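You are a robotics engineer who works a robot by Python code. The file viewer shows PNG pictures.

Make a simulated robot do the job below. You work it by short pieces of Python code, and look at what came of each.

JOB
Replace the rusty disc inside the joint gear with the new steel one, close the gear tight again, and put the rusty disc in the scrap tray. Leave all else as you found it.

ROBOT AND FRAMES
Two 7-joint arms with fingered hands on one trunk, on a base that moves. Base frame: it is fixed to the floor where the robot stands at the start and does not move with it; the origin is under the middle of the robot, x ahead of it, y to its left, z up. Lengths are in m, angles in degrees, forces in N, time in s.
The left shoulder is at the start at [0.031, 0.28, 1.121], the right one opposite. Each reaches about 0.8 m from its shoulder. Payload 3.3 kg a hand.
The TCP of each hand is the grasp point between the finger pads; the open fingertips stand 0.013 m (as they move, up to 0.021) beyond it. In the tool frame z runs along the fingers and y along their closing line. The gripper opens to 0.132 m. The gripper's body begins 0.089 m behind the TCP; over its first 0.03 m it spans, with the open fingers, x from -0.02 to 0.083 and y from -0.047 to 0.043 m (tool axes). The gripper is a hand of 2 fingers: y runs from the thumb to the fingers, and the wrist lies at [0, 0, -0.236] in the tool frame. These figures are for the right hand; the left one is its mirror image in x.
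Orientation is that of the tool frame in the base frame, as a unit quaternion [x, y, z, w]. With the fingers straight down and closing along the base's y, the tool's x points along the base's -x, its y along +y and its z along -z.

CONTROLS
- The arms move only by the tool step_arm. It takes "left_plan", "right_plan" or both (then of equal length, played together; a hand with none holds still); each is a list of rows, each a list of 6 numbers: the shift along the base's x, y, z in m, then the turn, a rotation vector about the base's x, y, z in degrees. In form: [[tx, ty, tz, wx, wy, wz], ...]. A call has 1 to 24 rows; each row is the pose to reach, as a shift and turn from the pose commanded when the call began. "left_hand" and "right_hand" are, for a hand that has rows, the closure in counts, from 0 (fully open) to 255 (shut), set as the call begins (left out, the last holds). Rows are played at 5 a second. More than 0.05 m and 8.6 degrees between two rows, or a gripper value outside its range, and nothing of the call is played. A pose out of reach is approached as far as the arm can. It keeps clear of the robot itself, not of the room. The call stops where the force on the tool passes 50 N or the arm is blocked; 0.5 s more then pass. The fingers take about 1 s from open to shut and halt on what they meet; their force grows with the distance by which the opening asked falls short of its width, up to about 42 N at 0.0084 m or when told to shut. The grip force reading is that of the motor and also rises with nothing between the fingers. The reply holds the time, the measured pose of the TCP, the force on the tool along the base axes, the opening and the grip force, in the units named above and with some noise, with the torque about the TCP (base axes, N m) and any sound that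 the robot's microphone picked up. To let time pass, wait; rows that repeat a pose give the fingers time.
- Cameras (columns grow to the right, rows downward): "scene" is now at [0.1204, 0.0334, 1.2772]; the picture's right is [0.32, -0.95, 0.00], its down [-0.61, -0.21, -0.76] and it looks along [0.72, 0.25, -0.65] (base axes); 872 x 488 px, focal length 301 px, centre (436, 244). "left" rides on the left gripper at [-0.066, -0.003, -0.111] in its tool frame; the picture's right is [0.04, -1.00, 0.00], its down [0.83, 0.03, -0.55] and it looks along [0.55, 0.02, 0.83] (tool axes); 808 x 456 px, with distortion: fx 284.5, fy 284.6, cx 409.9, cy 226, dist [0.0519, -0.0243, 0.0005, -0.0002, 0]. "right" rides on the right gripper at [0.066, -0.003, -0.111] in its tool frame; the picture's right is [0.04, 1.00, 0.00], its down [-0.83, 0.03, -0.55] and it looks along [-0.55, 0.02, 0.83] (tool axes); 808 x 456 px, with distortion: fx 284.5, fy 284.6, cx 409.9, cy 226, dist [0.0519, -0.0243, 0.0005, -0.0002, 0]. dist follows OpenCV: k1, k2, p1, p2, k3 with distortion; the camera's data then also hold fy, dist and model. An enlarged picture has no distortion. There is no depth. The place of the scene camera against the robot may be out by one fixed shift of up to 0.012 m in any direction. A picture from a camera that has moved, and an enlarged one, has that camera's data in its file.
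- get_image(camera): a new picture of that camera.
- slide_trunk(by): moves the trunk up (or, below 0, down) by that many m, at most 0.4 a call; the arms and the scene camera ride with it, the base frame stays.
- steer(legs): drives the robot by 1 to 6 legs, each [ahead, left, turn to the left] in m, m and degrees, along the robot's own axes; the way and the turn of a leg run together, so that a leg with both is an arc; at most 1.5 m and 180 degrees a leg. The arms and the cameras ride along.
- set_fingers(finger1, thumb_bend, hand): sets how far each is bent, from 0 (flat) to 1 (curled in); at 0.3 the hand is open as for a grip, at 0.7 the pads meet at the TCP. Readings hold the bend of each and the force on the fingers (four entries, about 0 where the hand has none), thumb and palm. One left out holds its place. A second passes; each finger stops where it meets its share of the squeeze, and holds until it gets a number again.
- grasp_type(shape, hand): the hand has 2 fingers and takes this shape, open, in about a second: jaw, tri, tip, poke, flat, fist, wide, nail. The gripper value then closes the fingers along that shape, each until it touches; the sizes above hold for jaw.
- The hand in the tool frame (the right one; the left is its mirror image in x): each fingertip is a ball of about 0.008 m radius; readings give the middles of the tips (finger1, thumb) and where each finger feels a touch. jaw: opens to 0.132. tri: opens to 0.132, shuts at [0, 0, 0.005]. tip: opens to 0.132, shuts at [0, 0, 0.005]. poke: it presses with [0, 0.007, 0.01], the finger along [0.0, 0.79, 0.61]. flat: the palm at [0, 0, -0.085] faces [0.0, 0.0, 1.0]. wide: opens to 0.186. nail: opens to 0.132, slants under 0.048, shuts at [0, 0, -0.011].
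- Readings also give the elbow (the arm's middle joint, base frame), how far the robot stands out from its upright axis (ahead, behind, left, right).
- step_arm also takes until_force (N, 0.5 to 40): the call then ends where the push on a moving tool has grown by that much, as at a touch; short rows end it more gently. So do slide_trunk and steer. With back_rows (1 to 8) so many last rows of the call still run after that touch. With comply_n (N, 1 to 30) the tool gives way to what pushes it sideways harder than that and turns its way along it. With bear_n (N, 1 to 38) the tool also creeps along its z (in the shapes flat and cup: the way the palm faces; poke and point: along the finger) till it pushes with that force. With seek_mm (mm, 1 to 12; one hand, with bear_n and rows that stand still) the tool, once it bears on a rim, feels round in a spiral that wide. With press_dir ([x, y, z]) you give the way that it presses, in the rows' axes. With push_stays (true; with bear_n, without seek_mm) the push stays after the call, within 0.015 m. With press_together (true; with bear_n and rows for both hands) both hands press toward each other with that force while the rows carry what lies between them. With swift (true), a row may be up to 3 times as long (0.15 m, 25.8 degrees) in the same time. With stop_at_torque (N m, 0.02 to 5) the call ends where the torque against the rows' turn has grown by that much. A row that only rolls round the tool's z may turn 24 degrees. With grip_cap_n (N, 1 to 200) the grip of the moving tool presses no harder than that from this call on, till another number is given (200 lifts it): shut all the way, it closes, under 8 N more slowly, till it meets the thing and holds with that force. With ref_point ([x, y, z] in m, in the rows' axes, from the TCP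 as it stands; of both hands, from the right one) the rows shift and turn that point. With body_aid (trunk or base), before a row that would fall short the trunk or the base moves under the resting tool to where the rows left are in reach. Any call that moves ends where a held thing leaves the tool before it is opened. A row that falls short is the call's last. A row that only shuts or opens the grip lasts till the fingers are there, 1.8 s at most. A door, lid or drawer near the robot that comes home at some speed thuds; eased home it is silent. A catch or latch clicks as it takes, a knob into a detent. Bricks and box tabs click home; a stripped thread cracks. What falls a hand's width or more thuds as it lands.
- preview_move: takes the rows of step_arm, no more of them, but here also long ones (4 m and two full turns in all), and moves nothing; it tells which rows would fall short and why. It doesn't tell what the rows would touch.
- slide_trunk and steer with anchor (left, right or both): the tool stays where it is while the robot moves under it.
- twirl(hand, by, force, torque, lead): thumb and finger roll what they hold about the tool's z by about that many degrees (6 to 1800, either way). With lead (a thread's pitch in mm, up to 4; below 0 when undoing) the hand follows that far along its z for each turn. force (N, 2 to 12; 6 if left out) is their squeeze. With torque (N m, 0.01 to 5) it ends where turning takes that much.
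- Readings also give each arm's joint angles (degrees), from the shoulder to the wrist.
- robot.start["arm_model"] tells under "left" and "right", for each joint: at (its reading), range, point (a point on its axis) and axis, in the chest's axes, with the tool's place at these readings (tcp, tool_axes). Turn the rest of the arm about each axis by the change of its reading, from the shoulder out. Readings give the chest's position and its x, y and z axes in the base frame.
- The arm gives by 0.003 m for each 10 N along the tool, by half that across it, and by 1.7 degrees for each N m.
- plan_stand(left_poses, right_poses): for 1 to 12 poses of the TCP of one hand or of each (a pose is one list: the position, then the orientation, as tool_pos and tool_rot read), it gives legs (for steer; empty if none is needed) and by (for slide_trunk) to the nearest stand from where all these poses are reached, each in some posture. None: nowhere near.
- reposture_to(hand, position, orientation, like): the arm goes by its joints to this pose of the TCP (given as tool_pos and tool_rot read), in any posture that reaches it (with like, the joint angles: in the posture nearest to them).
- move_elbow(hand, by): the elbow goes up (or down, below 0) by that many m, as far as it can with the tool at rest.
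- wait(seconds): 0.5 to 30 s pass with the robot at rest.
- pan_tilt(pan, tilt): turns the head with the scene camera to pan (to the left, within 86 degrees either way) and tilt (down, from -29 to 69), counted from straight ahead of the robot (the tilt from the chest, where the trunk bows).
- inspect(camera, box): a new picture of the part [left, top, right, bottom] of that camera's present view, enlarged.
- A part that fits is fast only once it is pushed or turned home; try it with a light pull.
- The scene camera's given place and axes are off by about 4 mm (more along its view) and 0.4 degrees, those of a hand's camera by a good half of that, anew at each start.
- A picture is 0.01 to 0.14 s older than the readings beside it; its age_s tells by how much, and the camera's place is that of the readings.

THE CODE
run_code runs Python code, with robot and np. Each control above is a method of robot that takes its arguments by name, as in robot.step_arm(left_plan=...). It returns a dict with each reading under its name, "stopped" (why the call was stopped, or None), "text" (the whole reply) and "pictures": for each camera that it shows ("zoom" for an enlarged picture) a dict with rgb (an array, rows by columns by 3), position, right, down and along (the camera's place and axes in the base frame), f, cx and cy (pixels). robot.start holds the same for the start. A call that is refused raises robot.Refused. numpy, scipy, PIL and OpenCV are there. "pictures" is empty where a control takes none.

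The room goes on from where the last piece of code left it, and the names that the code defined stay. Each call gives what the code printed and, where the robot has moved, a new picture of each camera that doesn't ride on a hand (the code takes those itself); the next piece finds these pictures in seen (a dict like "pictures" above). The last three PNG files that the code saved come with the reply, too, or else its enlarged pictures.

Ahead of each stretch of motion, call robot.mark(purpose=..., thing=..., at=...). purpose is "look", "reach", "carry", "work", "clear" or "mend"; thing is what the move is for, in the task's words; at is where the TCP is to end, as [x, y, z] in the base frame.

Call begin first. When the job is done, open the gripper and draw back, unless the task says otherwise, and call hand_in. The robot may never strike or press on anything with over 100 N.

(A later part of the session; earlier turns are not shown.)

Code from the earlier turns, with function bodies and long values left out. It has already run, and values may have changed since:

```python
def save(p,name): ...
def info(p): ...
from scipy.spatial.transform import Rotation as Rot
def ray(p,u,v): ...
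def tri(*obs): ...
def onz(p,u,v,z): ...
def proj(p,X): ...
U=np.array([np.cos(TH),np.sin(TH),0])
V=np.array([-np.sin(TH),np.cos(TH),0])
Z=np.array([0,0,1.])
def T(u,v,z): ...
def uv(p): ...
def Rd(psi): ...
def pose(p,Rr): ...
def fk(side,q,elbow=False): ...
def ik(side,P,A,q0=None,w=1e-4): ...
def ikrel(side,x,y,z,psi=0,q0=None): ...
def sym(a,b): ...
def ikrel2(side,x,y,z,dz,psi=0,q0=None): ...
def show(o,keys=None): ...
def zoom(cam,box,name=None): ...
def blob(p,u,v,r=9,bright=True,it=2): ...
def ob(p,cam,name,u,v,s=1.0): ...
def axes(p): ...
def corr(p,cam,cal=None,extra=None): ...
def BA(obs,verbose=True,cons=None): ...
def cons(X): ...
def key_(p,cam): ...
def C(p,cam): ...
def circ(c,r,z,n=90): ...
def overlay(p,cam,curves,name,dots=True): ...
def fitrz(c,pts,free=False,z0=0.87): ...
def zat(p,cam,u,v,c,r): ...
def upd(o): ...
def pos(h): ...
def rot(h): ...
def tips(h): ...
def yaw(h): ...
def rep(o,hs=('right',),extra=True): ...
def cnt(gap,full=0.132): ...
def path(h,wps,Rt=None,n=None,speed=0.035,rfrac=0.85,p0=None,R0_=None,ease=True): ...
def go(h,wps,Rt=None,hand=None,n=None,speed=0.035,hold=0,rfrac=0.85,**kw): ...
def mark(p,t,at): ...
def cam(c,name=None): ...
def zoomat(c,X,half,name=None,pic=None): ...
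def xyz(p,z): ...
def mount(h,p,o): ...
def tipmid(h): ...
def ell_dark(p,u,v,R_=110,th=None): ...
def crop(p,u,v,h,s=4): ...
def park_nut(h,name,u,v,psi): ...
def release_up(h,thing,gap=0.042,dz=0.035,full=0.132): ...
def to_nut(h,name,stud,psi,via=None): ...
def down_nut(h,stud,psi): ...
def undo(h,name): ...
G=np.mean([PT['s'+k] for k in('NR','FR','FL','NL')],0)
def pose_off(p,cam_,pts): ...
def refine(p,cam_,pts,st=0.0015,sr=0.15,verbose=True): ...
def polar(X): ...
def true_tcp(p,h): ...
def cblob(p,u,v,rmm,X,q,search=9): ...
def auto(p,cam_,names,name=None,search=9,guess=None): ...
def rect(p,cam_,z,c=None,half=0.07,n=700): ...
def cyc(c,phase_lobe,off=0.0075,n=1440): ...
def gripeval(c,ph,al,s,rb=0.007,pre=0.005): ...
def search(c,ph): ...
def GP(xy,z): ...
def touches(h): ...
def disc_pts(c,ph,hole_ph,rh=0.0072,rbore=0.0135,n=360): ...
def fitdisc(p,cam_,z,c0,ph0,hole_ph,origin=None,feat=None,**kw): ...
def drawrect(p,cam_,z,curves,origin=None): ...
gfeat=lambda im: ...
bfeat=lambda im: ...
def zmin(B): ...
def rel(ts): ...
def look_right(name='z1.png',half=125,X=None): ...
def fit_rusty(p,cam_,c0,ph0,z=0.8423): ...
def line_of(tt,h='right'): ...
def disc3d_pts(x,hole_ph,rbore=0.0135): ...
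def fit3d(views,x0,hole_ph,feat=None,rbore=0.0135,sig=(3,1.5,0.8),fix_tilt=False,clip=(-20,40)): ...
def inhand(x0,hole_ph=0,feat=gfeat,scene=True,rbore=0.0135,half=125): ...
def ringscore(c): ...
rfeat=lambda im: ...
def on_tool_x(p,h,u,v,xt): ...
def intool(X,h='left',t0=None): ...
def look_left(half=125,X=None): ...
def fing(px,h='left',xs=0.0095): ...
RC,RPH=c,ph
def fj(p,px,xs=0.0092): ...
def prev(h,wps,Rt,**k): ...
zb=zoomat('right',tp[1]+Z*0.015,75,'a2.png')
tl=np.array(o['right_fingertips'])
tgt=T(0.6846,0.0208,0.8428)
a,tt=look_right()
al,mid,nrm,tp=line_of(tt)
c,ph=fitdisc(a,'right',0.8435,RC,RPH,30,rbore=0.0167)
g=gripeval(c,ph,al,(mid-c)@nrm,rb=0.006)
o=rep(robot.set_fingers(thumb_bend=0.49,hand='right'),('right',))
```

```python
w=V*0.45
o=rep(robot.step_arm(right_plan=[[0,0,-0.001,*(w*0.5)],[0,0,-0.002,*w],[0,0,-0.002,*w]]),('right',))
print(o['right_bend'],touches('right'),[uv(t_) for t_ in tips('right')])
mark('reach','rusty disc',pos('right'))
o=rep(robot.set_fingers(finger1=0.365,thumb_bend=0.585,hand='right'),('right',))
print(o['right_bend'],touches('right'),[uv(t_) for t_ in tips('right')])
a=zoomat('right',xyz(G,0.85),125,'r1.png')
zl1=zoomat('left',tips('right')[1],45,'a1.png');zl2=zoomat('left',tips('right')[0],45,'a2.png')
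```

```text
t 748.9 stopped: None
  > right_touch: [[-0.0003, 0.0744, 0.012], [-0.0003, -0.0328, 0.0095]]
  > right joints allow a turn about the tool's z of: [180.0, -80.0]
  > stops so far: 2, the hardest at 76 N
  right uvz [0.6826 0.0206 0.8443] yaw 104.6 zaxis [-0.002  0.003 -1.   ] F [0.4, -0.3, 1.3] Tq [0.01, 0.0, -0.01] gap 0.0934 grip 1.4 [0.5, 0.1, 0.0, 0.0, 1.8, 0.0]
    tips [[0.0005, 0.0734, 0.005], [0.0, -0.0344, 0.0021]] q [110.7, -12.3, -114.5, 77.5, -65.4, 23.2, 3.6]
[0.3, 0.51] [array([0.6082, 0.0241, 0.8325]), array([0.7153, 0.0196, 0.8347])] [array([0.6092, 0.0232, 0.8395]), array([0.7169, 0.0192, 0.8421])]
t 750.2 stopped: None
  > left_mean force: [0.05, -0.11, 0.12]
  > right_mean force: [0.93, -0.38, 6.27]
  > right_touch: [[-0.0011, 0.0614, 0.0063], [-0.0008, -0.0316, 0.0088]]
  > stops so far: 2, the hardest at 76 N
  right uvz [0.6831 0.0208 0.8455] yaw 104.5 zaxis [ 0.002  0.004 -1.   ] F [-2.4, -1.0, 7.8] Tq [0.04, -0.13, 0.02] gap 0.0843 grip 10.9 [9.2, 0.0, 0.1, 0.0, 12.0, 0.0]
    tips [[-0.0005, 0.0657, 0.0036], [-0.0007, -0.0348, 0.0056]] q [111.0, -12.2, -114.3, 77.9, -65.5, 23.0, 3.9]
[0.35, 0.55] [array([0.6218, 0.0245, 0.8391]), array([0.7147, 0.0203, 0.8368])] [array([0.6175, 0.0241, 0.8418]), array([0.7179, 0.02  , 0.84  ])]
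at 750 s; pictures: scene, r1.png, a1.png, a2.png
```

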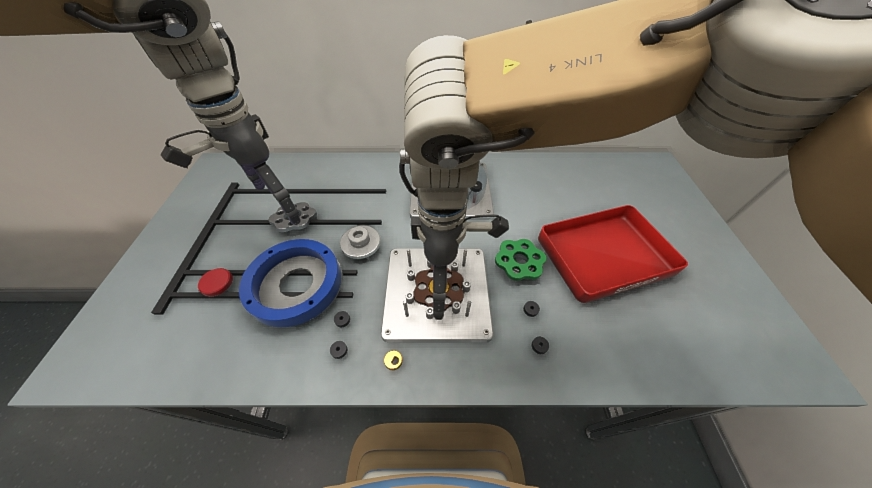

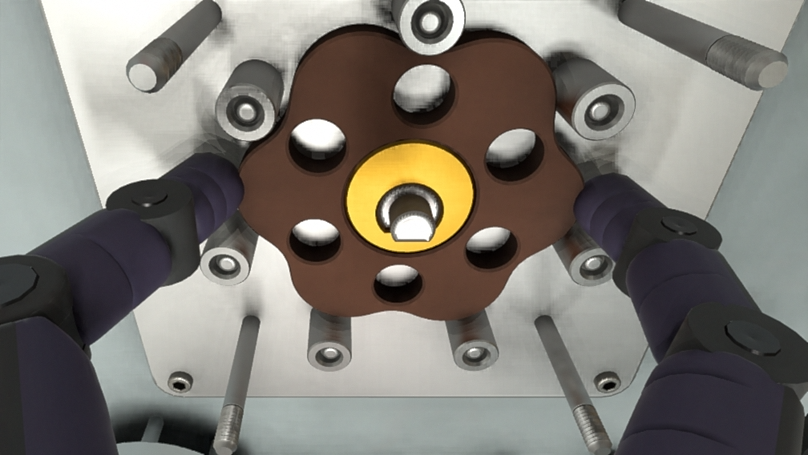

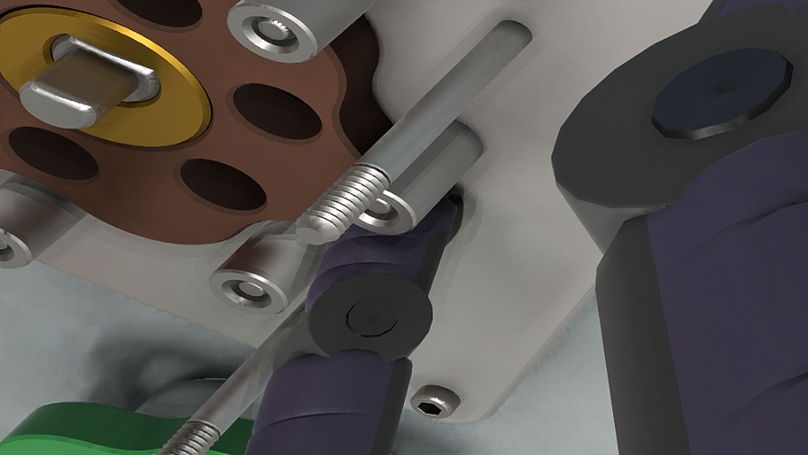

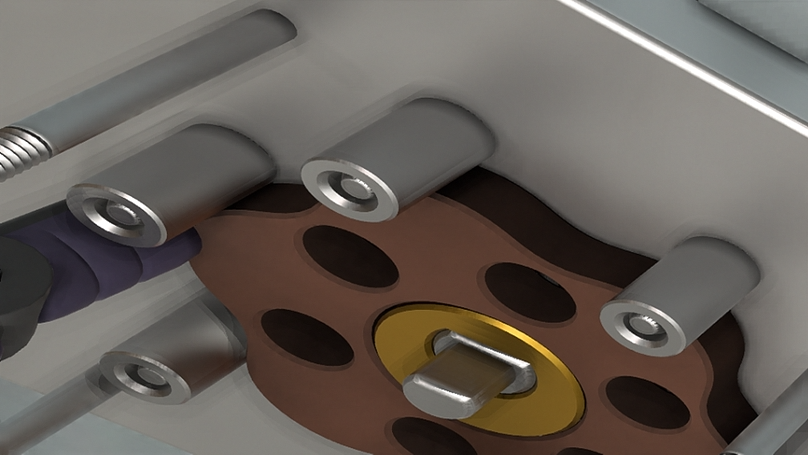

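```python
tp=tips('right');ref=[float(x) for x in tp[1]-pos('right')]
w=V*-1.6
o=rep(robot.step_arm(right_plan=[[0,0,-0.0003,*(w*0.5)],[0,0,-0.0006,*w],[0,0,-0.0006,*w],[0,0,-0.0006,*w]],ref_point=ref),('right',))
def shares(o,h='right'):
    F=np.array(o.get(h+'_mean force',o[h+'_wrist_force']));Tq=np.array(o[h+'_torque']);tp=tips(h);r=[t_-pos(h) for t_ in tp]
    ax=np.cross(Z,r[0]-r[1]);ax/=np.linalg.norm(ax)
    A=np.array([[1,1],[np.cross(r[0],Z)@ax,np.cross(r[1],Z)@ax]]);return np.linalg.solve(A,[F[2],Tq@ax]).round(1)
print(o['right_bend'],touches('right'),[uv(t_) for t_ in tips('right')],shares(o))
a=zoomat('right',xyz(G,0.85),125,'r1.png')
zl2=zoomat('left',tips('right')[0],45,'a2.png')
```

```text
t 751.1 stopped: None
  > left_mean force: [-0.04, 0.02, 0.06]
  > right_mean force: [-1.04, -0.12, 11.45]
  > right_touch: [[0.0006, 0.0622, 0.0069], [-0.0008, -0.0315, 0.008]]
  > right joints allow a turn about the tool's z of: [170.0, -80.0]
  > stops so far: 2, the hardest at 76 N
  right uvz [0.6828 0.0207 0.8451] yaw 104.7 zaxis [ 0.017  0.004 -1.   ] F [-2.0, 0.9, 11.5] Tq [-0.07, 0.17, 0.0] gap 0.0848 grip 10.3 [10.4, 0.1, 0.0, 0.2, 10.1, 0.0]
    tips [[-0.0001, 0.0663, 0.0054], [-0.0007, -0.0348, 0.0056]] q [111.0, -11.8, -114.0, 79.1, -65.5, 21.8, 4.6]
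[0.35, 0.55] [array([0.6207, 0.0226, 0.8372]), array([0.7144, 0.0202, 0.8376])] [array([0.6166, 0.0235, 0.8386]), array([0.7177, 0.02  , 0.8401])] [5.8 5.7]
at 751 s; pictures: scene, r1.png, a2.png
```

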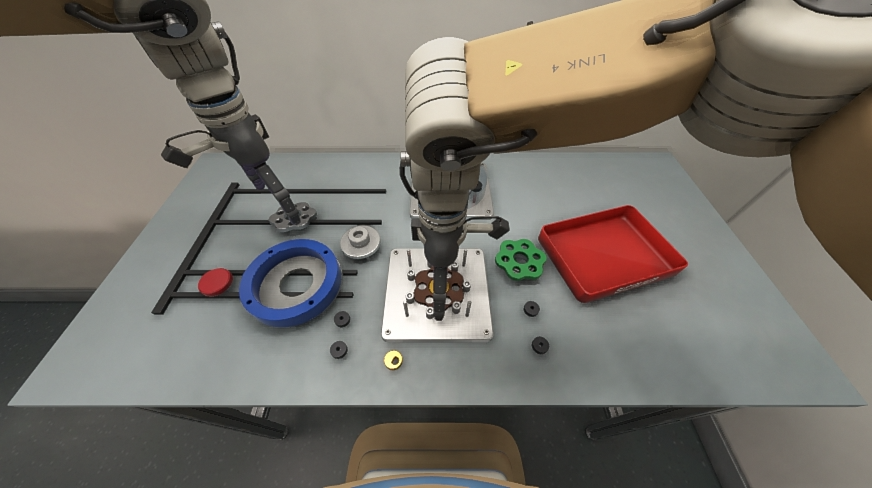

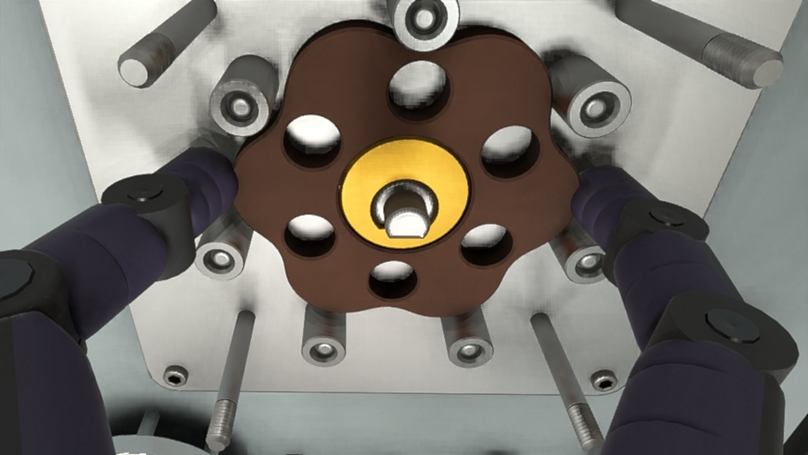

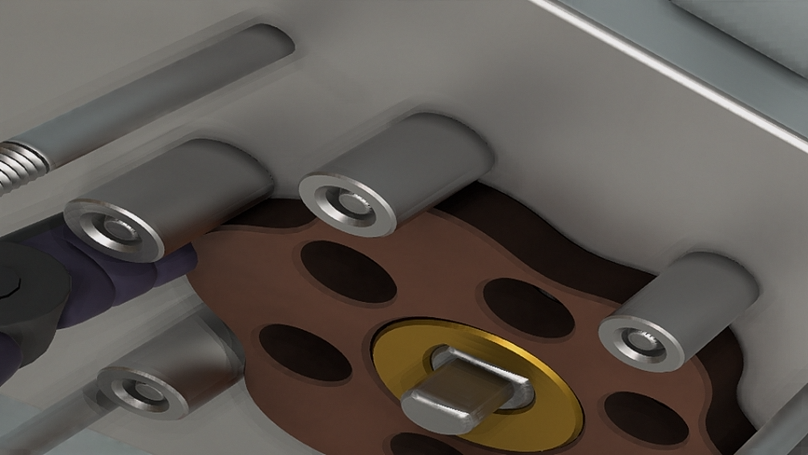

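```python
o=rep(robot.step_arm(right_plan=[[0,0,0.0008,0,0,0],[0,0,0.0013,0,0,0],[0,0,0.0013,0,0,0],[0,0,0.0013,0,0,0]],grip_cap_n=24),('right',))
print(o['right_bend'],touches('right'),[uv(t_) for t_ in tips('right')],shares(o))
o=rep(robot.set_fingers(finger1=0.375,thumb_bend=0.59,hand='right'),('right',))
print(o['right_bend'],touches('right'),[uv(t_) for t_ in tips('right')],shares(o))
a=zoomat('right',xyz(G,0.85),125,'r1.png')
```

```text
t 752.4 stopped: None
  > left_mean force: [0.27, -0.28, 0.02]
  > right_mean force: [0.04, -0.19, 6.82]
  > right_touch: [[0.0007, 0.0731, 0.0119], [-0.0004, -0.0302, 0.0098]]
  > right joints allow a turn about the tool's z of: [170.0, -80.0]
  > stops so far: 2, the hardest at 76 N
  right uvz [0.6832 0.0198 0.8448] yaw 104.6 zaxis [ 0.022  0.001 -1.   ] F [1.0, 0.9, 8.1] Tq [-0.05, 0.3, -0.04] gap 0.0839 grip 5.2 [6.3, 0.0, 0.0, 0.0, 4.1, 0.0]
    tips [[0.0002, 0.0682, 0.0054], [0.0, -0.0313, 0.0049]] q [111.1, -11.8, -114.0, 79.3, -65.4, 21.3, 4.8]
[0.34, 0.57] [array([0.6105, 0.0221, 0.8313]), array([0.7136, 0.019 , 0.8357])] [array([0.6152, 0.0224, 0.8379]), array([0.7146, 0.0185, 0.8406])] [5.2 1.6]
t 753.6 stopped: None
  > left_mean force: [-0.02, 0.16, 0.05]
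  > right_mean force: [2.69, -0.18, 7.46]
  > right_touch: [[0.0001, 0.0646, 0.0042], [0.0002, -0.0238, 0.0059]]
  > stops so far: 2, the hardest at 76 N
  right uvz [0.6861 0.0195 0.8454] yaw 104.5 zaxis [ 0.029  0.001 -1.   ] F [3.5, -0.5, 8.2] Tq [0.01, -0.07, 0.02] gap 0.0787 grip 18.8 [17.7, 0.0, 0.0, 0.1, 19.9, 0.0]
    tips [[0.0001, 0.0667, 0.0043], [-0.0005, -0.0264, 0.0052]] q [111.1, -11.9, -114.1, 79.3, -65.5, 21.0, 4.9]
[0.35, 0.59] [array([0.6217, 0.0221, 0.8393]), array([0.71  , 0.0182, 0.8402])] [array([0.6196, 0.0222, 0.8392]), array([0.7126, 0.0188, 0.841 ])] [1.4 6.1]
at 754 s; pictures: scene, r1.png
```

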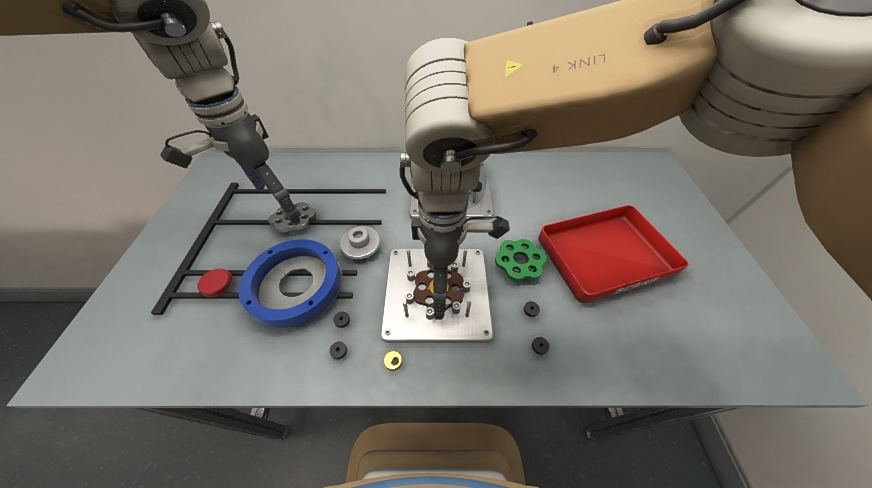

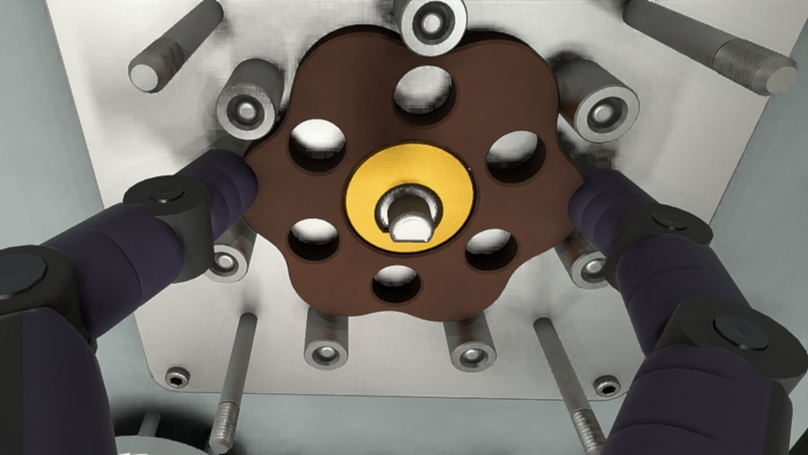

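```python
s_before=zoomat('left',xyz(G,0.84),55)
mark('carry','rusty disc',T(0.77,-0.284,0.84))
o=rep(robot.step_arm(right_plan=[[0,0,z,0,0,0] for z in (0.002,0.004,0.006,0.006,0.006)]),('right',))
print(o['right_bend'],touches('right'),[uv(t_) for t_ in tips('right')],shares(o))
save(s_before,'a1.png');zl=zoomat('left',xyz(G,0.84),55,'a2.png')
a=zoomat('right',xyz(G,0.85),125,'r1.png')
```

```text
t 754.6 stopped: None
  > left_mean force: [0.07, -0.19, 0.2]
  > right_mean force: [0.12, -1.29, 0.9]
  > right_touch: [[-0.0004, 0.0617, 0.0055], [-0.0027, -0.0263, 0.0123]]
  > right joints allow a turn about the tool's z of: [170.0, -80.0]
  > stops so far: 2, the hardest at 76 N
  right uvz [0.684  0.0204 0.8493] yaw 104.5 zaxis [ 0.025  0.003 -1.   ] F [0.5, -0.9, 1.4] Tq [0.0, -0.16, 0.01] gap 0.073 grip 20.1 [15.0, 0.0, 0.1, 0.1, 25.1, 0.0]
    tips [[0.0001, 0.064, 0.0052], [0.0004, -0.0243, 0.0046]] q [111.5, -11.7, -113.7, 79.8, -65.8, 21.3, 5.1]
[0.36, 0.6] [array([0.6225, 0.0235, 0.8423]), array([0.7106, 0.022 , 0.8377])] [array([0.6202, 0.0231, 0.8425]), array([0.7083, 0.019 , 0.8453])] [-1.5  2.4]
at 755 s; pictures: scene, a1.png, a2.png, r1.png
```

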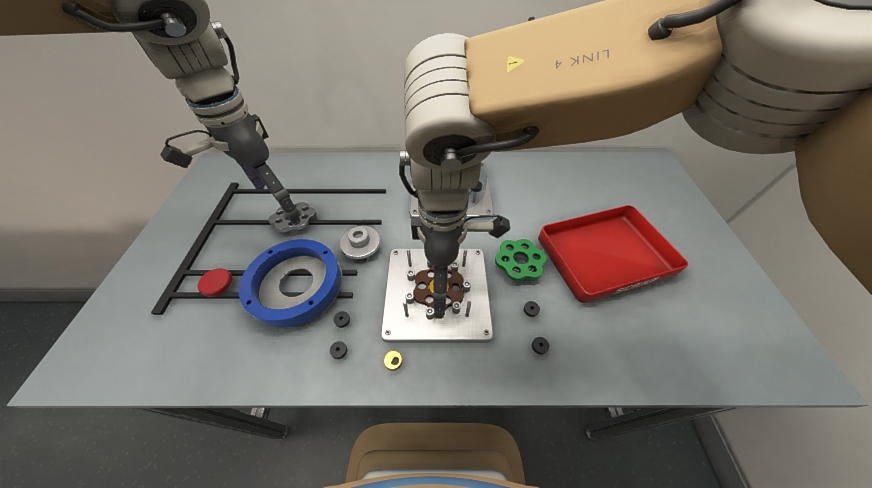

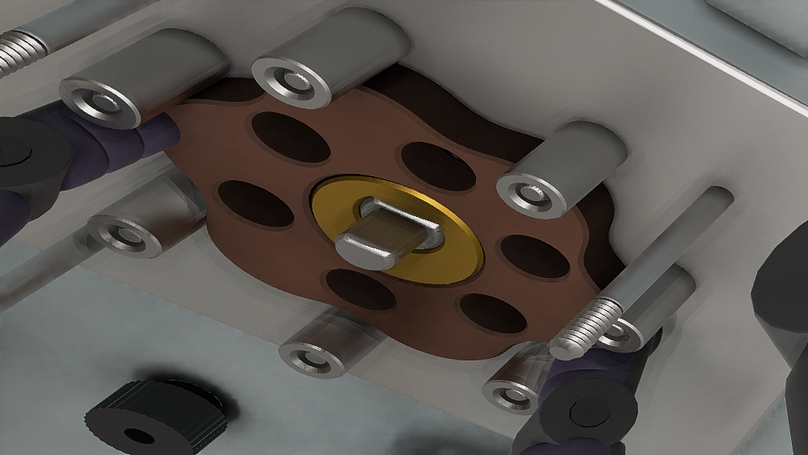

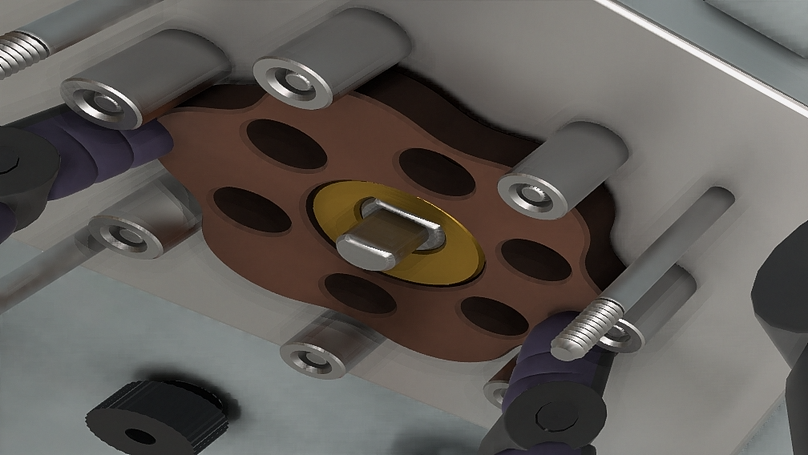

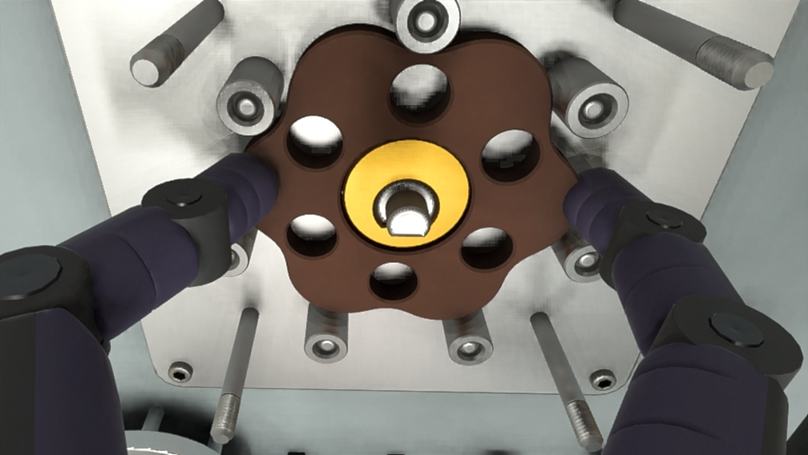

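```python
w=V*0.8
o=rep(robot.step_arm(right_plan=[[0,0,z,*(-w*0)] for z in (0.0012,0.0024,0.0035,0.0035,0.0035)],grip_cap_n=20),('right',))
print(o['right_bend'],touches('right'),[uv(t_) for t_ in tips('right')],shares(o))
zl=zoomat('left',xyz(G,0.84),55,'a2.png')
a=zoomat('right',xyz(G,0.85),125,'r1.png')
```

```text
t 755.7 stopped: stopped in row 4 (right hand): the held thing left the tool; the commanded pose is now the measured one
  > right_touch: [[0.0006, 0.0599, 0.0104], [0.0003, -0.0276, 0.0121]]
  > right joints allow a turn about the tool's z of: [170.0, -90.0]
  > stops so far: 2, the hardest at 76 N
  > stopped in row 4 (right hand): the held thing left the tool; the commanded pose is now the measured one
  right uvz [0.6831 0.0201 0.8529] yaw 104.5 zaxis [ 0.02   0.002 -1.   ] F [1.3, -0.2, 5.0] Tq [-0.02, 0.02, 0.01] gap 0.0735 grip 2.2 [2.2, 0.0, 0.0, 0.1, 2.3, 0.0]
    tips [[-0.0001, 0.0617, 0.0055], [-0.0002, -0.0263, 0.0051]] q [111.9, -11.7, -113.4, 79.4, -66.1, 22.2, 4.8]
[0.38, 0.59] [array([0.6235, 0.022 , 0.8413]), array([0.7109, 0.0186, 0.8414])] [array([0.6216, 0.0228, 0.8461]), array([0.7095, 0.0191, 0.8483])] [1.8 3.2]
at 756 s; pictures: scene, a2.png, r1.png
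```

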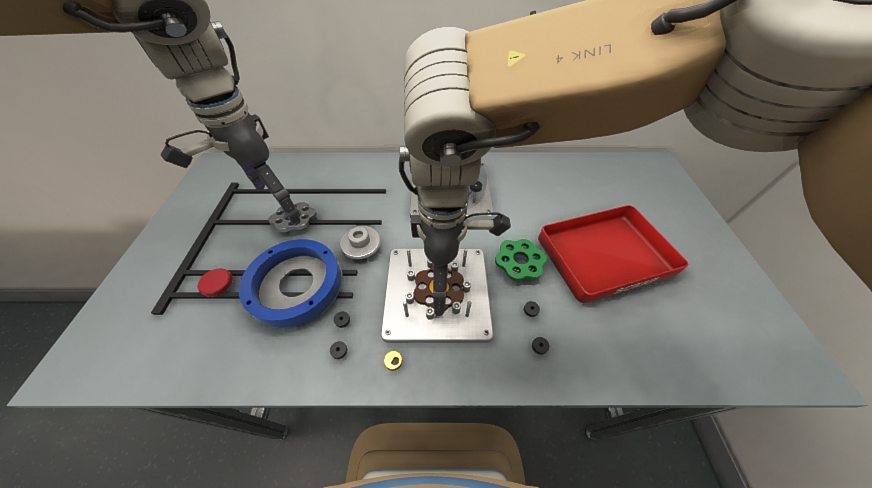

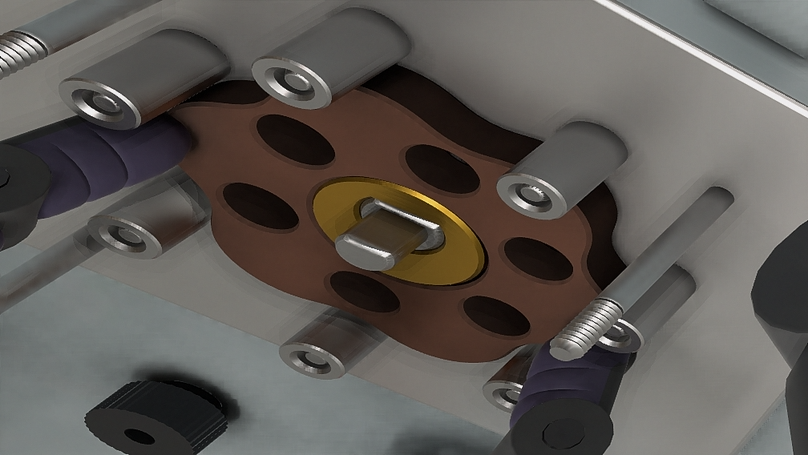

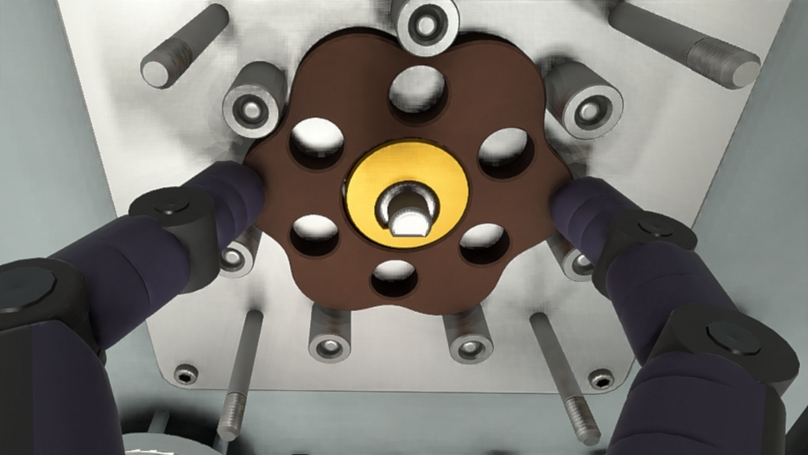

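```python
c,ph=fitdisc(look_right()[0],'right',0.8435,RC,RPH,30,rbore=0.0167);print(c,ph);RC,RPH=c,ph
tgt=T(0.6663+c[0]+0.0130,0.0262+c[1]-0.0010,0.8432)
mark('mend','rusty disc',tgt)
o=rep(robot.set_fingers(finger1=0.325,thumb_bend=0.47,hand='right'),('right',));print(o['right_bend'])
Rt=Rot.from_rotvec(V*-0.65,degrees=True)*Rd(17+90+ph+0.6)
o=go('right',[xyz(tgt,0.8515),tgt],Rt,n=6,hold=2,grip_cap_n=17,until_force=9)
print(o['right_bend'],touches('right'),[uv(t_) for t_ in tips('right')],shares(o))
a,tt=look_right();save(a,'r1.png')
al,mid,nrm,tp=line_of(tt);print(al,mid,tp)
c,ph=fitdisc(a,'right',0.8435,RC,RPH,30,rbore=0.0167);print(c,ph)
g=gripeval(c,ph,al,(mid-c)@nrm,rb=0.0055);print([(round(x[0],1),round(x[1]*1000,1)) for x in g])
```

```text
refine right [0.7 0.5 0.6] [0.14 0.05 0.  ] res 1.7999999999999998
{'sFR': 1.3, 'p0': 0.7, 'p1': 0.8, 'p2': 1.2, 'p3': 0.9, 'p4': 1.8, 'p5': 0.7, 'p6': 1.2}
true tcp [ 0.0175 -0.0054  0.8537]
[ 0.0008 -0.0036] -2.687231200499058
t 757.0 stopped: None
  > left_mean force: [-0.03, -0.16, -0.02]
  > right_mean force: [0.32, -0.14, 0.71]
  > stops so far: 2, the hardest at 76 N
  right uvz [0.6831 0.0214 0.8513] yaw 104.5 zaxis [ 0.02   0.002 -1.   ] F [-0.1, 0.1, 0.1] Tq [0.03, -0.02, -0.02] gap 0.0993 grip 0.1 [0.1, 0.0, 0.0, 0.1, 0.1, 0.0]
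    tips [[0.0001, 0.071, 0.0064], [-0.0002, -0.0444, 0.0045]] q [111.8, -11.7, -113.4, 79.7, -66.0, 21.9, 5.0]
[0.32, 0.44]
t 759.1 stopped: None
  > left_mean force: [-0.1, -0.03, -0.04]
  > right_mean force: [0.78, 0.02, 3.11]
  > right_touch: [[0.0, 0.0751, 0.0122], [-0.0014, -0.0316, 0.0051]]
  > right joints allow a turn about the tool's z of: [170.0, -90.0]
  > stops so far: 2, the hardest at 76 N
  right uvz [0.6816 0.0218 0.8463] yaw 105.1 zaxis [ 0.006  0.002 -1.   ] F [2.2, 0.1, 3.7] Tq [-0.1, 0.28, -0.01] gap 0.0943 grip 2.0 [4.4, 0.1, 0.1, 0.0, 0.6, 0.0]
    tips [[0.0001, 0.071, 0.0064], [-0.0003, -0.0382, 0.0035]] q [110.8, -11.9, -113.8, 79.3, -65.7, 21.9, 4.4]
[0.32, 0.49] [array([0.6067, 0.0243, 0.8337]), array([0.7133, 0.0221, 0.8414])] [array([0.6107, 0.024 , 0.8395]), array([0.7199, 0.0208, 0.843 ])] [ 3.8 -0.7]
refine right [0.5 0.2 0.8] [ 0.23  0.08 -0.01] res 1.56
{'sFR': 2.0, 'p0': 0.6, 'p1': 1.4, 'p2': 1.5, 'p3': 1.0, 'p4': 1.2, 'p5': 1.1, 'p6': 1.3}
true tcp [ 0.0158 -0.0038  0.8474]
178.3207501313919 [-0.0006 -0.0031] [array([-0.0552, -0.0015]), array([ 0.054 , -0.0047])]
[-0.0002 -0.0037] -2.68870698593689
[(np.float64(-0.3), np.float64(-2.1)), (np.float64(-2.8), np.float64(1.2))]
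at 759 s; pictures: scene, r1.png
```

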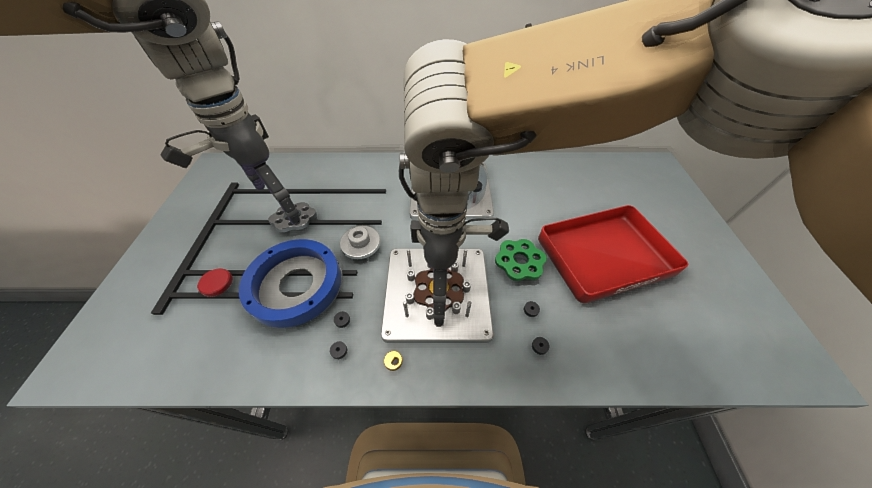

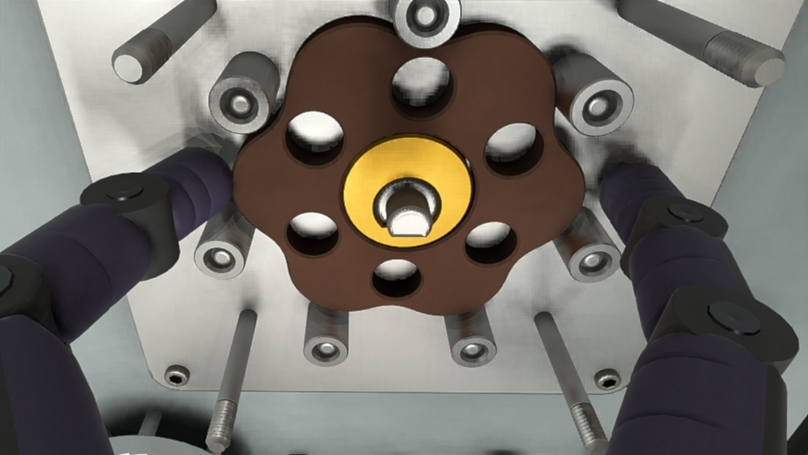

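```python
RC,RPH=c,ph
tp=tips('right');ref=[float(x) for x in tp[0]-pos('right')]
w=V*1.5;dv=V*-0.0006
o=rep(robot.step_arm(right_plan=[[*(dv*0.5),*(w*0.5)],[*dv,*w],[*dv,*w],[*dv,*w]],ref_point=ref),('right',))
print(o['right_bend'],touches('right'),[uv(t_) for t_ in tips('right')],shares(o))
```

```text
t 760.4 stopped: None
  > left_mean force: [0.19, -0.14, -0.3]
  > right_mean force: [2.03, 1.01, 7.68]
  > right_touch: [[0.0001, 0.071, 0.0113], [0.0007, -0.0378, 0.0109]]
  > right joints allow a turn about the tool's z of: [180.0, -90.0]
  > stops so far: 2, the hardest at 76 N
  right uvz [0.6803 0.0206 0.8441] yaw 105.0 zaxis [ 0.002  0.001 -1.   ] F [2.7, 0.9, 7.6] Tq [0.07, -0.19, -0.01] gap 0.0929 grip 3.5 [0.6, 0.0, 0.0, 0.0, 6.7, 0.1]
    tips [[-0.0006, 0.0707, 0.0054], [0.0001, -0.0367, 0.0032]] q [110.7, -11.9, -114.1, 78.5, -65.7, 22.5, 3.8]
[0.32, 0.5] [array([0.6093, 0.0231, 0.8327]), array([0.718 , 0.0186, 0.8333])] [array([0.6096, 0.0237, 0.8386]), array([0.7169, 0.0192, 0.841 ])] [0.7 6.9]
at 760 s; pictures: scene
```

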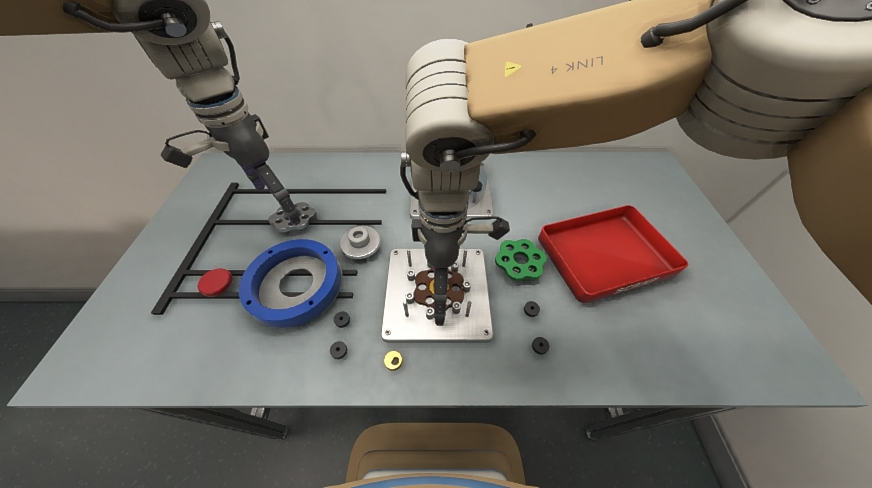

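```python
mark('reach','rusty disc',pos('right'))
o=rep(robot.set_fingers(finger1=0.385,thumb_bend=0.55,hand='right'),('right',))
print(o['right_bend'],touches('right'),[uv(t_) for t_ in tips('right')],shares(o))
a=zoomat('right',xyz(G,0.85),125,'r1.png')
```

```text
t 761.3 stopped: None
  > left_mean force: [-0.08, 0.11, -0.19]
  > right_mean force: [2.97, 0.45, 9.22]
  > right_touch: [[-0.0007, 0.06, 0.0051], [0.0004, -0.0352, 0.0112]]
  > stops so far: 2, the hardest at 76 N
  right uvz [0.6806 0.0202 0.8459] yaw 105.0 zaxis [ 0.006  0.002 -1.   ] F [2.8, 0.7, 9.2] Tq [0.1, -0.37, 0.04] gap 0.0864 grip 6.7 [1.7, 0.1, 0.0, 0.1, 11.9, 0.0]
    tips [[0.0, 0.0669, 0.0048], [-0.0003, -0.0349, 0.0028]] q [110.8, -11.8, -114.0, 78.7, -65.7, 22.3, 3.9]
[0.34, 0.53] [array([0.6207, 0.023 , 0.8404]), array([0.7159, 0.0185, 0.8349])] [array([0.6138, 0.0226, 0.8407]), array([0.7155, 0.0192, 0.8433])] [-0.6  9.8]
at 761 s; pictures: scene, r1.png
```

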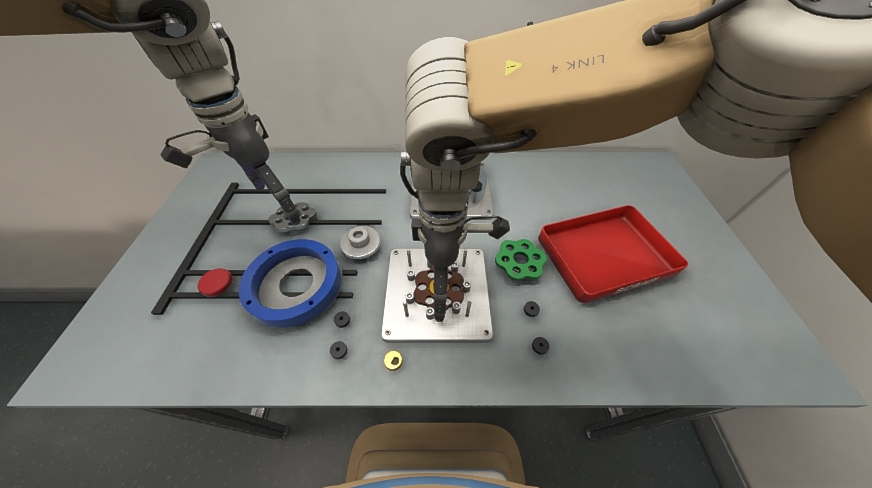

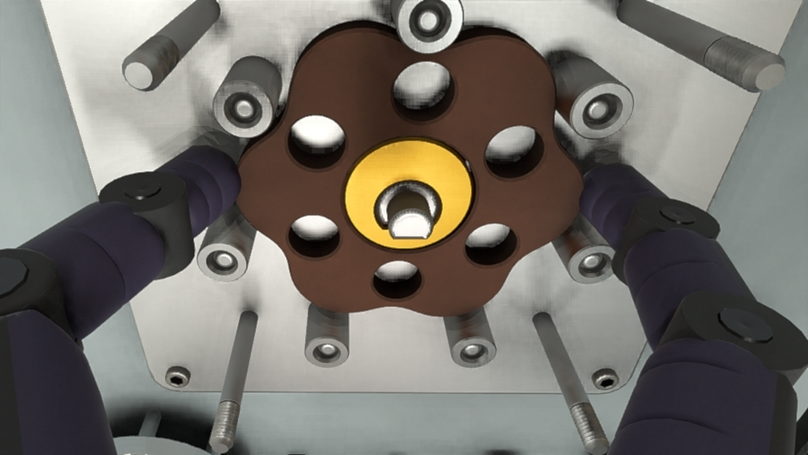

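```python
tp=tips('right');ref=[float(x) for x in (tp[0]+tp[1])/2-pos('right')]
w=V*-1.3;dv=U*-0.002+V*0.0008+Z*0.0004
o=rep(robot.step_arm(right_plan=[[*(dv*0.5),*(w*0.5)],[*dv,*w],[*dv,*w],[*dv,*w],[*dv,*w]],ref_point=ref),('right',))
print(o['right_bend'],touches('right'),[uv(t_) for t_ in tips('right')],shares(o))
a=zoomat('right',xyz(G,0.85),125,'r1.png')
```

```text
t 762.4 stopped: None
  > left_mean force: [-0.14, 0.03, 0.02]
  > right_mean force: [6.19, -0.04, 8.33]
  > right_touch: [[-0.0007, 0.0656, 0.0088], [-0.0018, -0.0331, 0.009]]
  > right joints allow a turn about the tool's z of: [170.0, -90.0]
  > stops so far: 2, the hardest at 76 N
  right uvz [0.6806 0.0199 0.8452] yaw 104.8 zaxis [ 0.016  0.002 -1.   ] F [6.2, -0.3, 8.5] Tq [0.05, -0.25, 0.01] gap 0.0863 grip 6.4 [1.8, 0.0, 0.1, 0.1, 10.9, 0.0]
    tips [[0.0002, 0.0661, 0.0049], [0.0, -0.0348, 0.0058]] q [110.9, -11.8, -113.6, 79.7, -65.9, 21.3, 4.9]
[0.35, 0.53] [array([0.6152, 0.0231, 0.8354]), array([0.7138, 0.0204, 0.8367])] [array([0.6146, 0.0222, 0.8392]), array([0.7154, 0.0186, 0.84  ])] [0.4 8. ]
at 762 s; pictures: scene, r1.png
```

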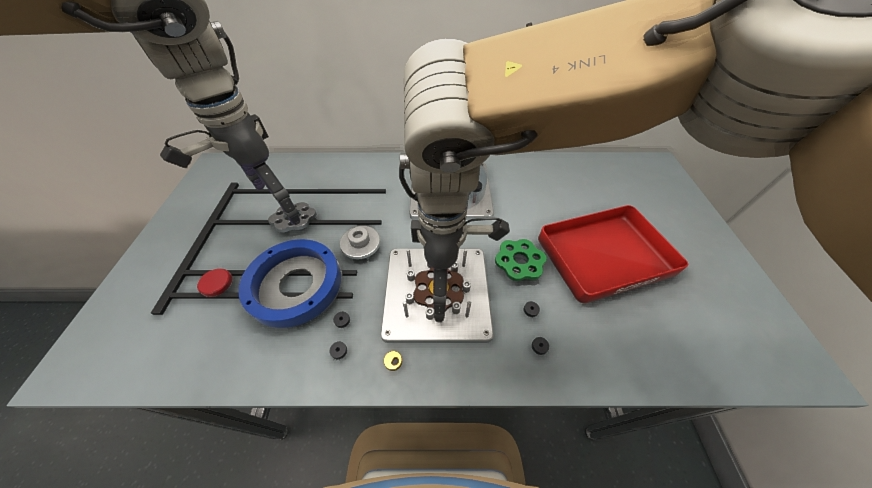

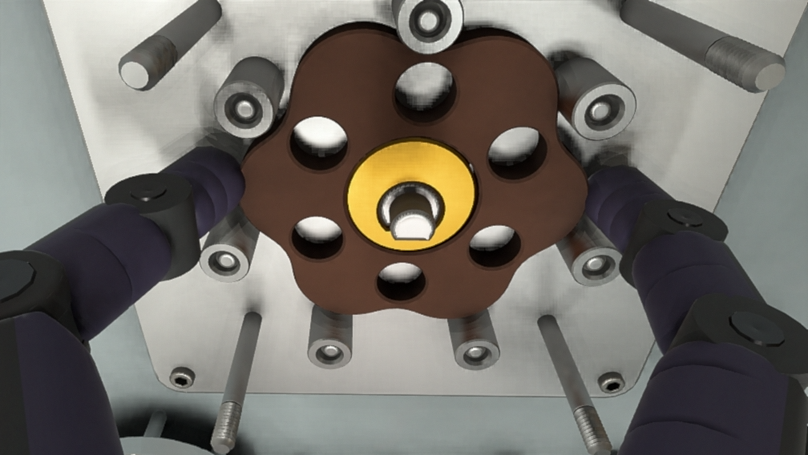

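```python
o=rep(robot.set_fingers(finger1=0.39,hand='right'),('right',))
print(o['right_bend'],touches('right'),[uv(t_) for t_ in tips('right')],shares(o))
a=zoomat('right',xyz(G,0.85),125,'r1.png')
```

```text
t 763.3 stopped: None
  > left_mean force: [-0.17, 0.19, -0.24]
  > right_mean force: [4.46, -0.96, 7.87]
  > right_touch: [[-0.0011, 0.0609, 0.0063], [-0.0012, -0.0337, 0.0098]]
  > stops so far: 2, the hardest at 76 N
  right uvz [0.6808 0.0204 0.8455] yaw 104.8 zaxis [ 0.017 -0.    -1.   ] F [3.8, -0.8, 8.2] Tq [0.07, -0.32, -0.01] gap 0.0851 grip 9.5 [5.6, 0.1, 0.1, 0.1, 13.1, 0.1]
    tips [[0.0003, 0.0647, 0.0041], [-0.0003, -0.0353, 0.0051]] q [110.9, -11.8, -113.5, 80.0, -65.9, 21.1, 5.2]
[0.36, 0.53] [array([0.6201, 0.0239, 0.8382]), array([0.7147, 0.0203, 0.8363])] [array([0.6162, 0.0226, 0.8403]), array([0.7162, 0.0194, 0.841 ])] [-0.5  8.4]
at 763 s; pictures: scene, r1.png
```

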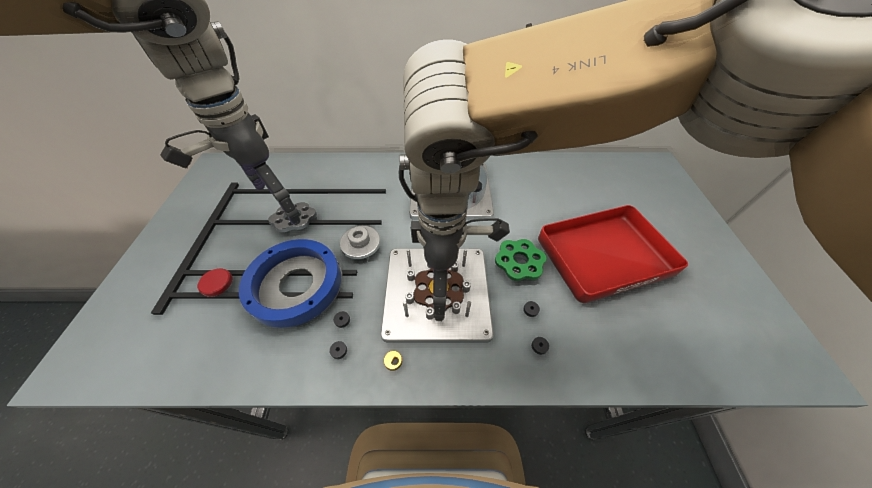

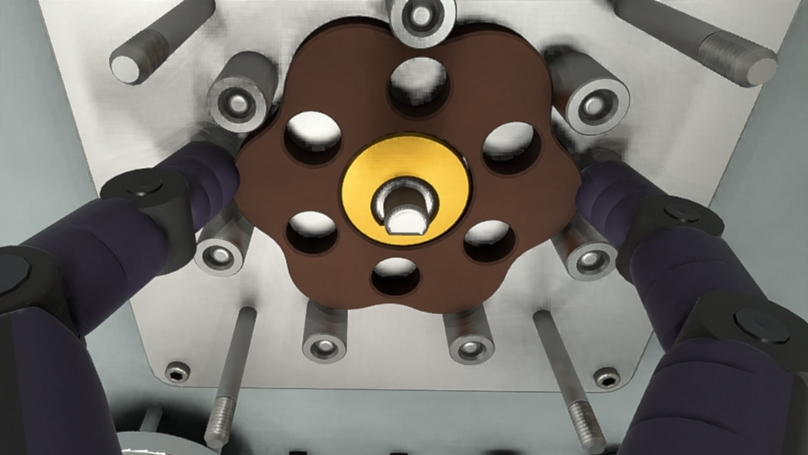

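```python
tp=tips('right');ref=[float(x) for x in tp[0]*0.7+tp[1]*0.3-pos('right')]
w=V*-1.3;dv=V*0.0006+U*0.0005
o=rep(robot.step_arm(right_plan=[[*(dv*0.5),*(w*0.5)],[*dv,*w],[*dv,*w],[*dv,*w],[*dv,*w]],ref_point=ref),('right',))
print(o['right_bend'],touches('right'),[uv(t_) for t_ in tips('right')],shares(o))
a=zoomat('right',xyz(G,0.85),125,'r1.png')
```

```text
t 764.4 stopped: None
  > left_mean force: [0.03, -0.13, 0.13]
  > right_mean force: [3.63, -0.66, 5.99]
  > right_touch: [[-0.0008, 0.0639, 0.0078], [-0.0011, -0.0305, 0.0065]]
  > right joints allow a turn about the tool's z of: [170.0, -80.0]
  > stops so far: 2, the hardest at 76 N
  right uvz [0.6808 0.0207 0.8457] yaw 105.1 zaxis [ 0.027 -0.003 -1.   ] F [3.9, -0.5, 5.8] Tq [-0.06, 0.17, -0.01] gap 0.0852 grip 7.3 [8.3, 0.0, 0.0, 0.1, 7.3, 0.0]
    tips [[0.0003, 0.0647, 0.0041], [-0.0003, -0.0353, 0.0051]] q [111.1, -11.9, -113.4, 80.5, -66.0, 20.5, 5.6]
[0.36, 0.53] [array([0.6172, 0.0235, 0.8362]), array([0.7115, 0.0207, 0.84  ])] [array([0.6162, 0.0225, 0.8399]), array([0.7162, 0.0198, 0.8415])] [3.9 2.1]
at 764 s; pictures: scene, r1.png
```

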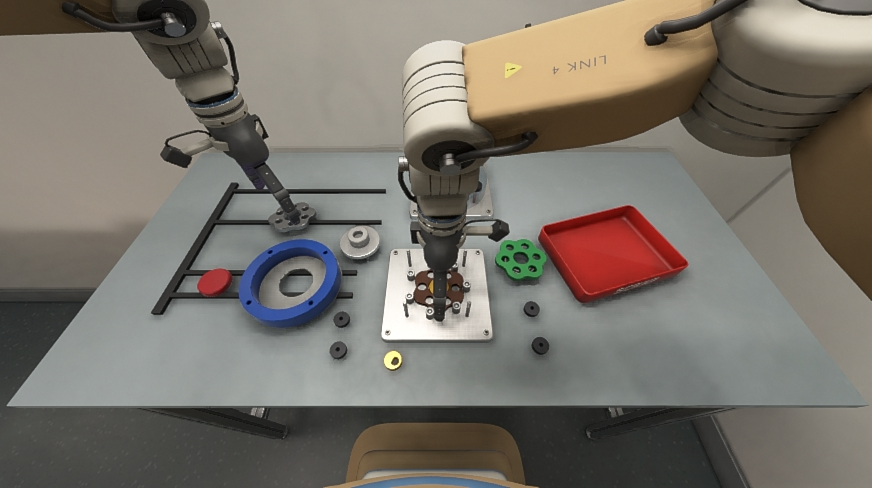

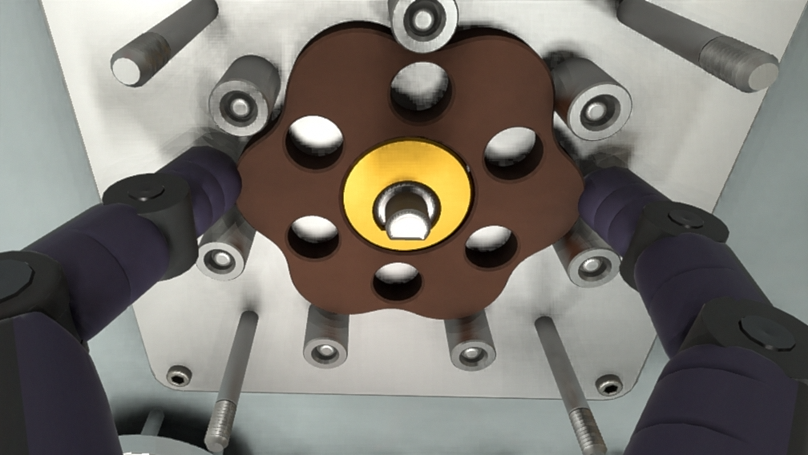

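```python
dv=U*0.0004
o=robot.step_arm(right_plan=[[*dv,0,0,0]],grip_cap_n=13)
o=rep(robot.set_fingers(finger1=0.40,hand='right'),('right',))
print(o['right_bend'],touches('right'),[uv(t_) for t_ in tips('right')],shares(o))
a=zoomat('right',xyz(G,0.85),125,'r1.png')
```

```text
t 765.6 stopped: None
  > left_mean force: [-0.27, 0.12, -0.2]
  > right_mean force: [2.75, -1.5, 7.2]
  > right_touch: [[-0.0013, 0.0621, 0.008], [-0.0015, -0.0304, 0.0059]]
  > stops so far: 2, the hardest at 76 N
  right uvz [0.6787 0.0214 0.8462] yaw 105.0 zaxis [ 0.021 -0.002 -1.   ] F [1.0, -0.1, 8.1] Tq [-0.07, 0.32, -0.01] gap 0.0847 grip 10.1 [11.2, 0.1, 0.1, 0.0, 8.6, 0.0]
    tips [[-0.0003, 0.0628, 0.0044], [-0.0002, -0.0371, 0.0053]] q [111.1, -11.9, -113.4, 80.3, -66.1, 20.9, 5.4]
[0.37, 0.53] [array([0.6169, 0.0249, 0.8369]), array([0.7093, 0.0218, 0.8409])] [array([0.6161, 0.0239, 0.8405]), array([0.7159, 0.0203, 0.8417])] [6.  1.2]
at 766 s; pictures: scene, r1.png
```

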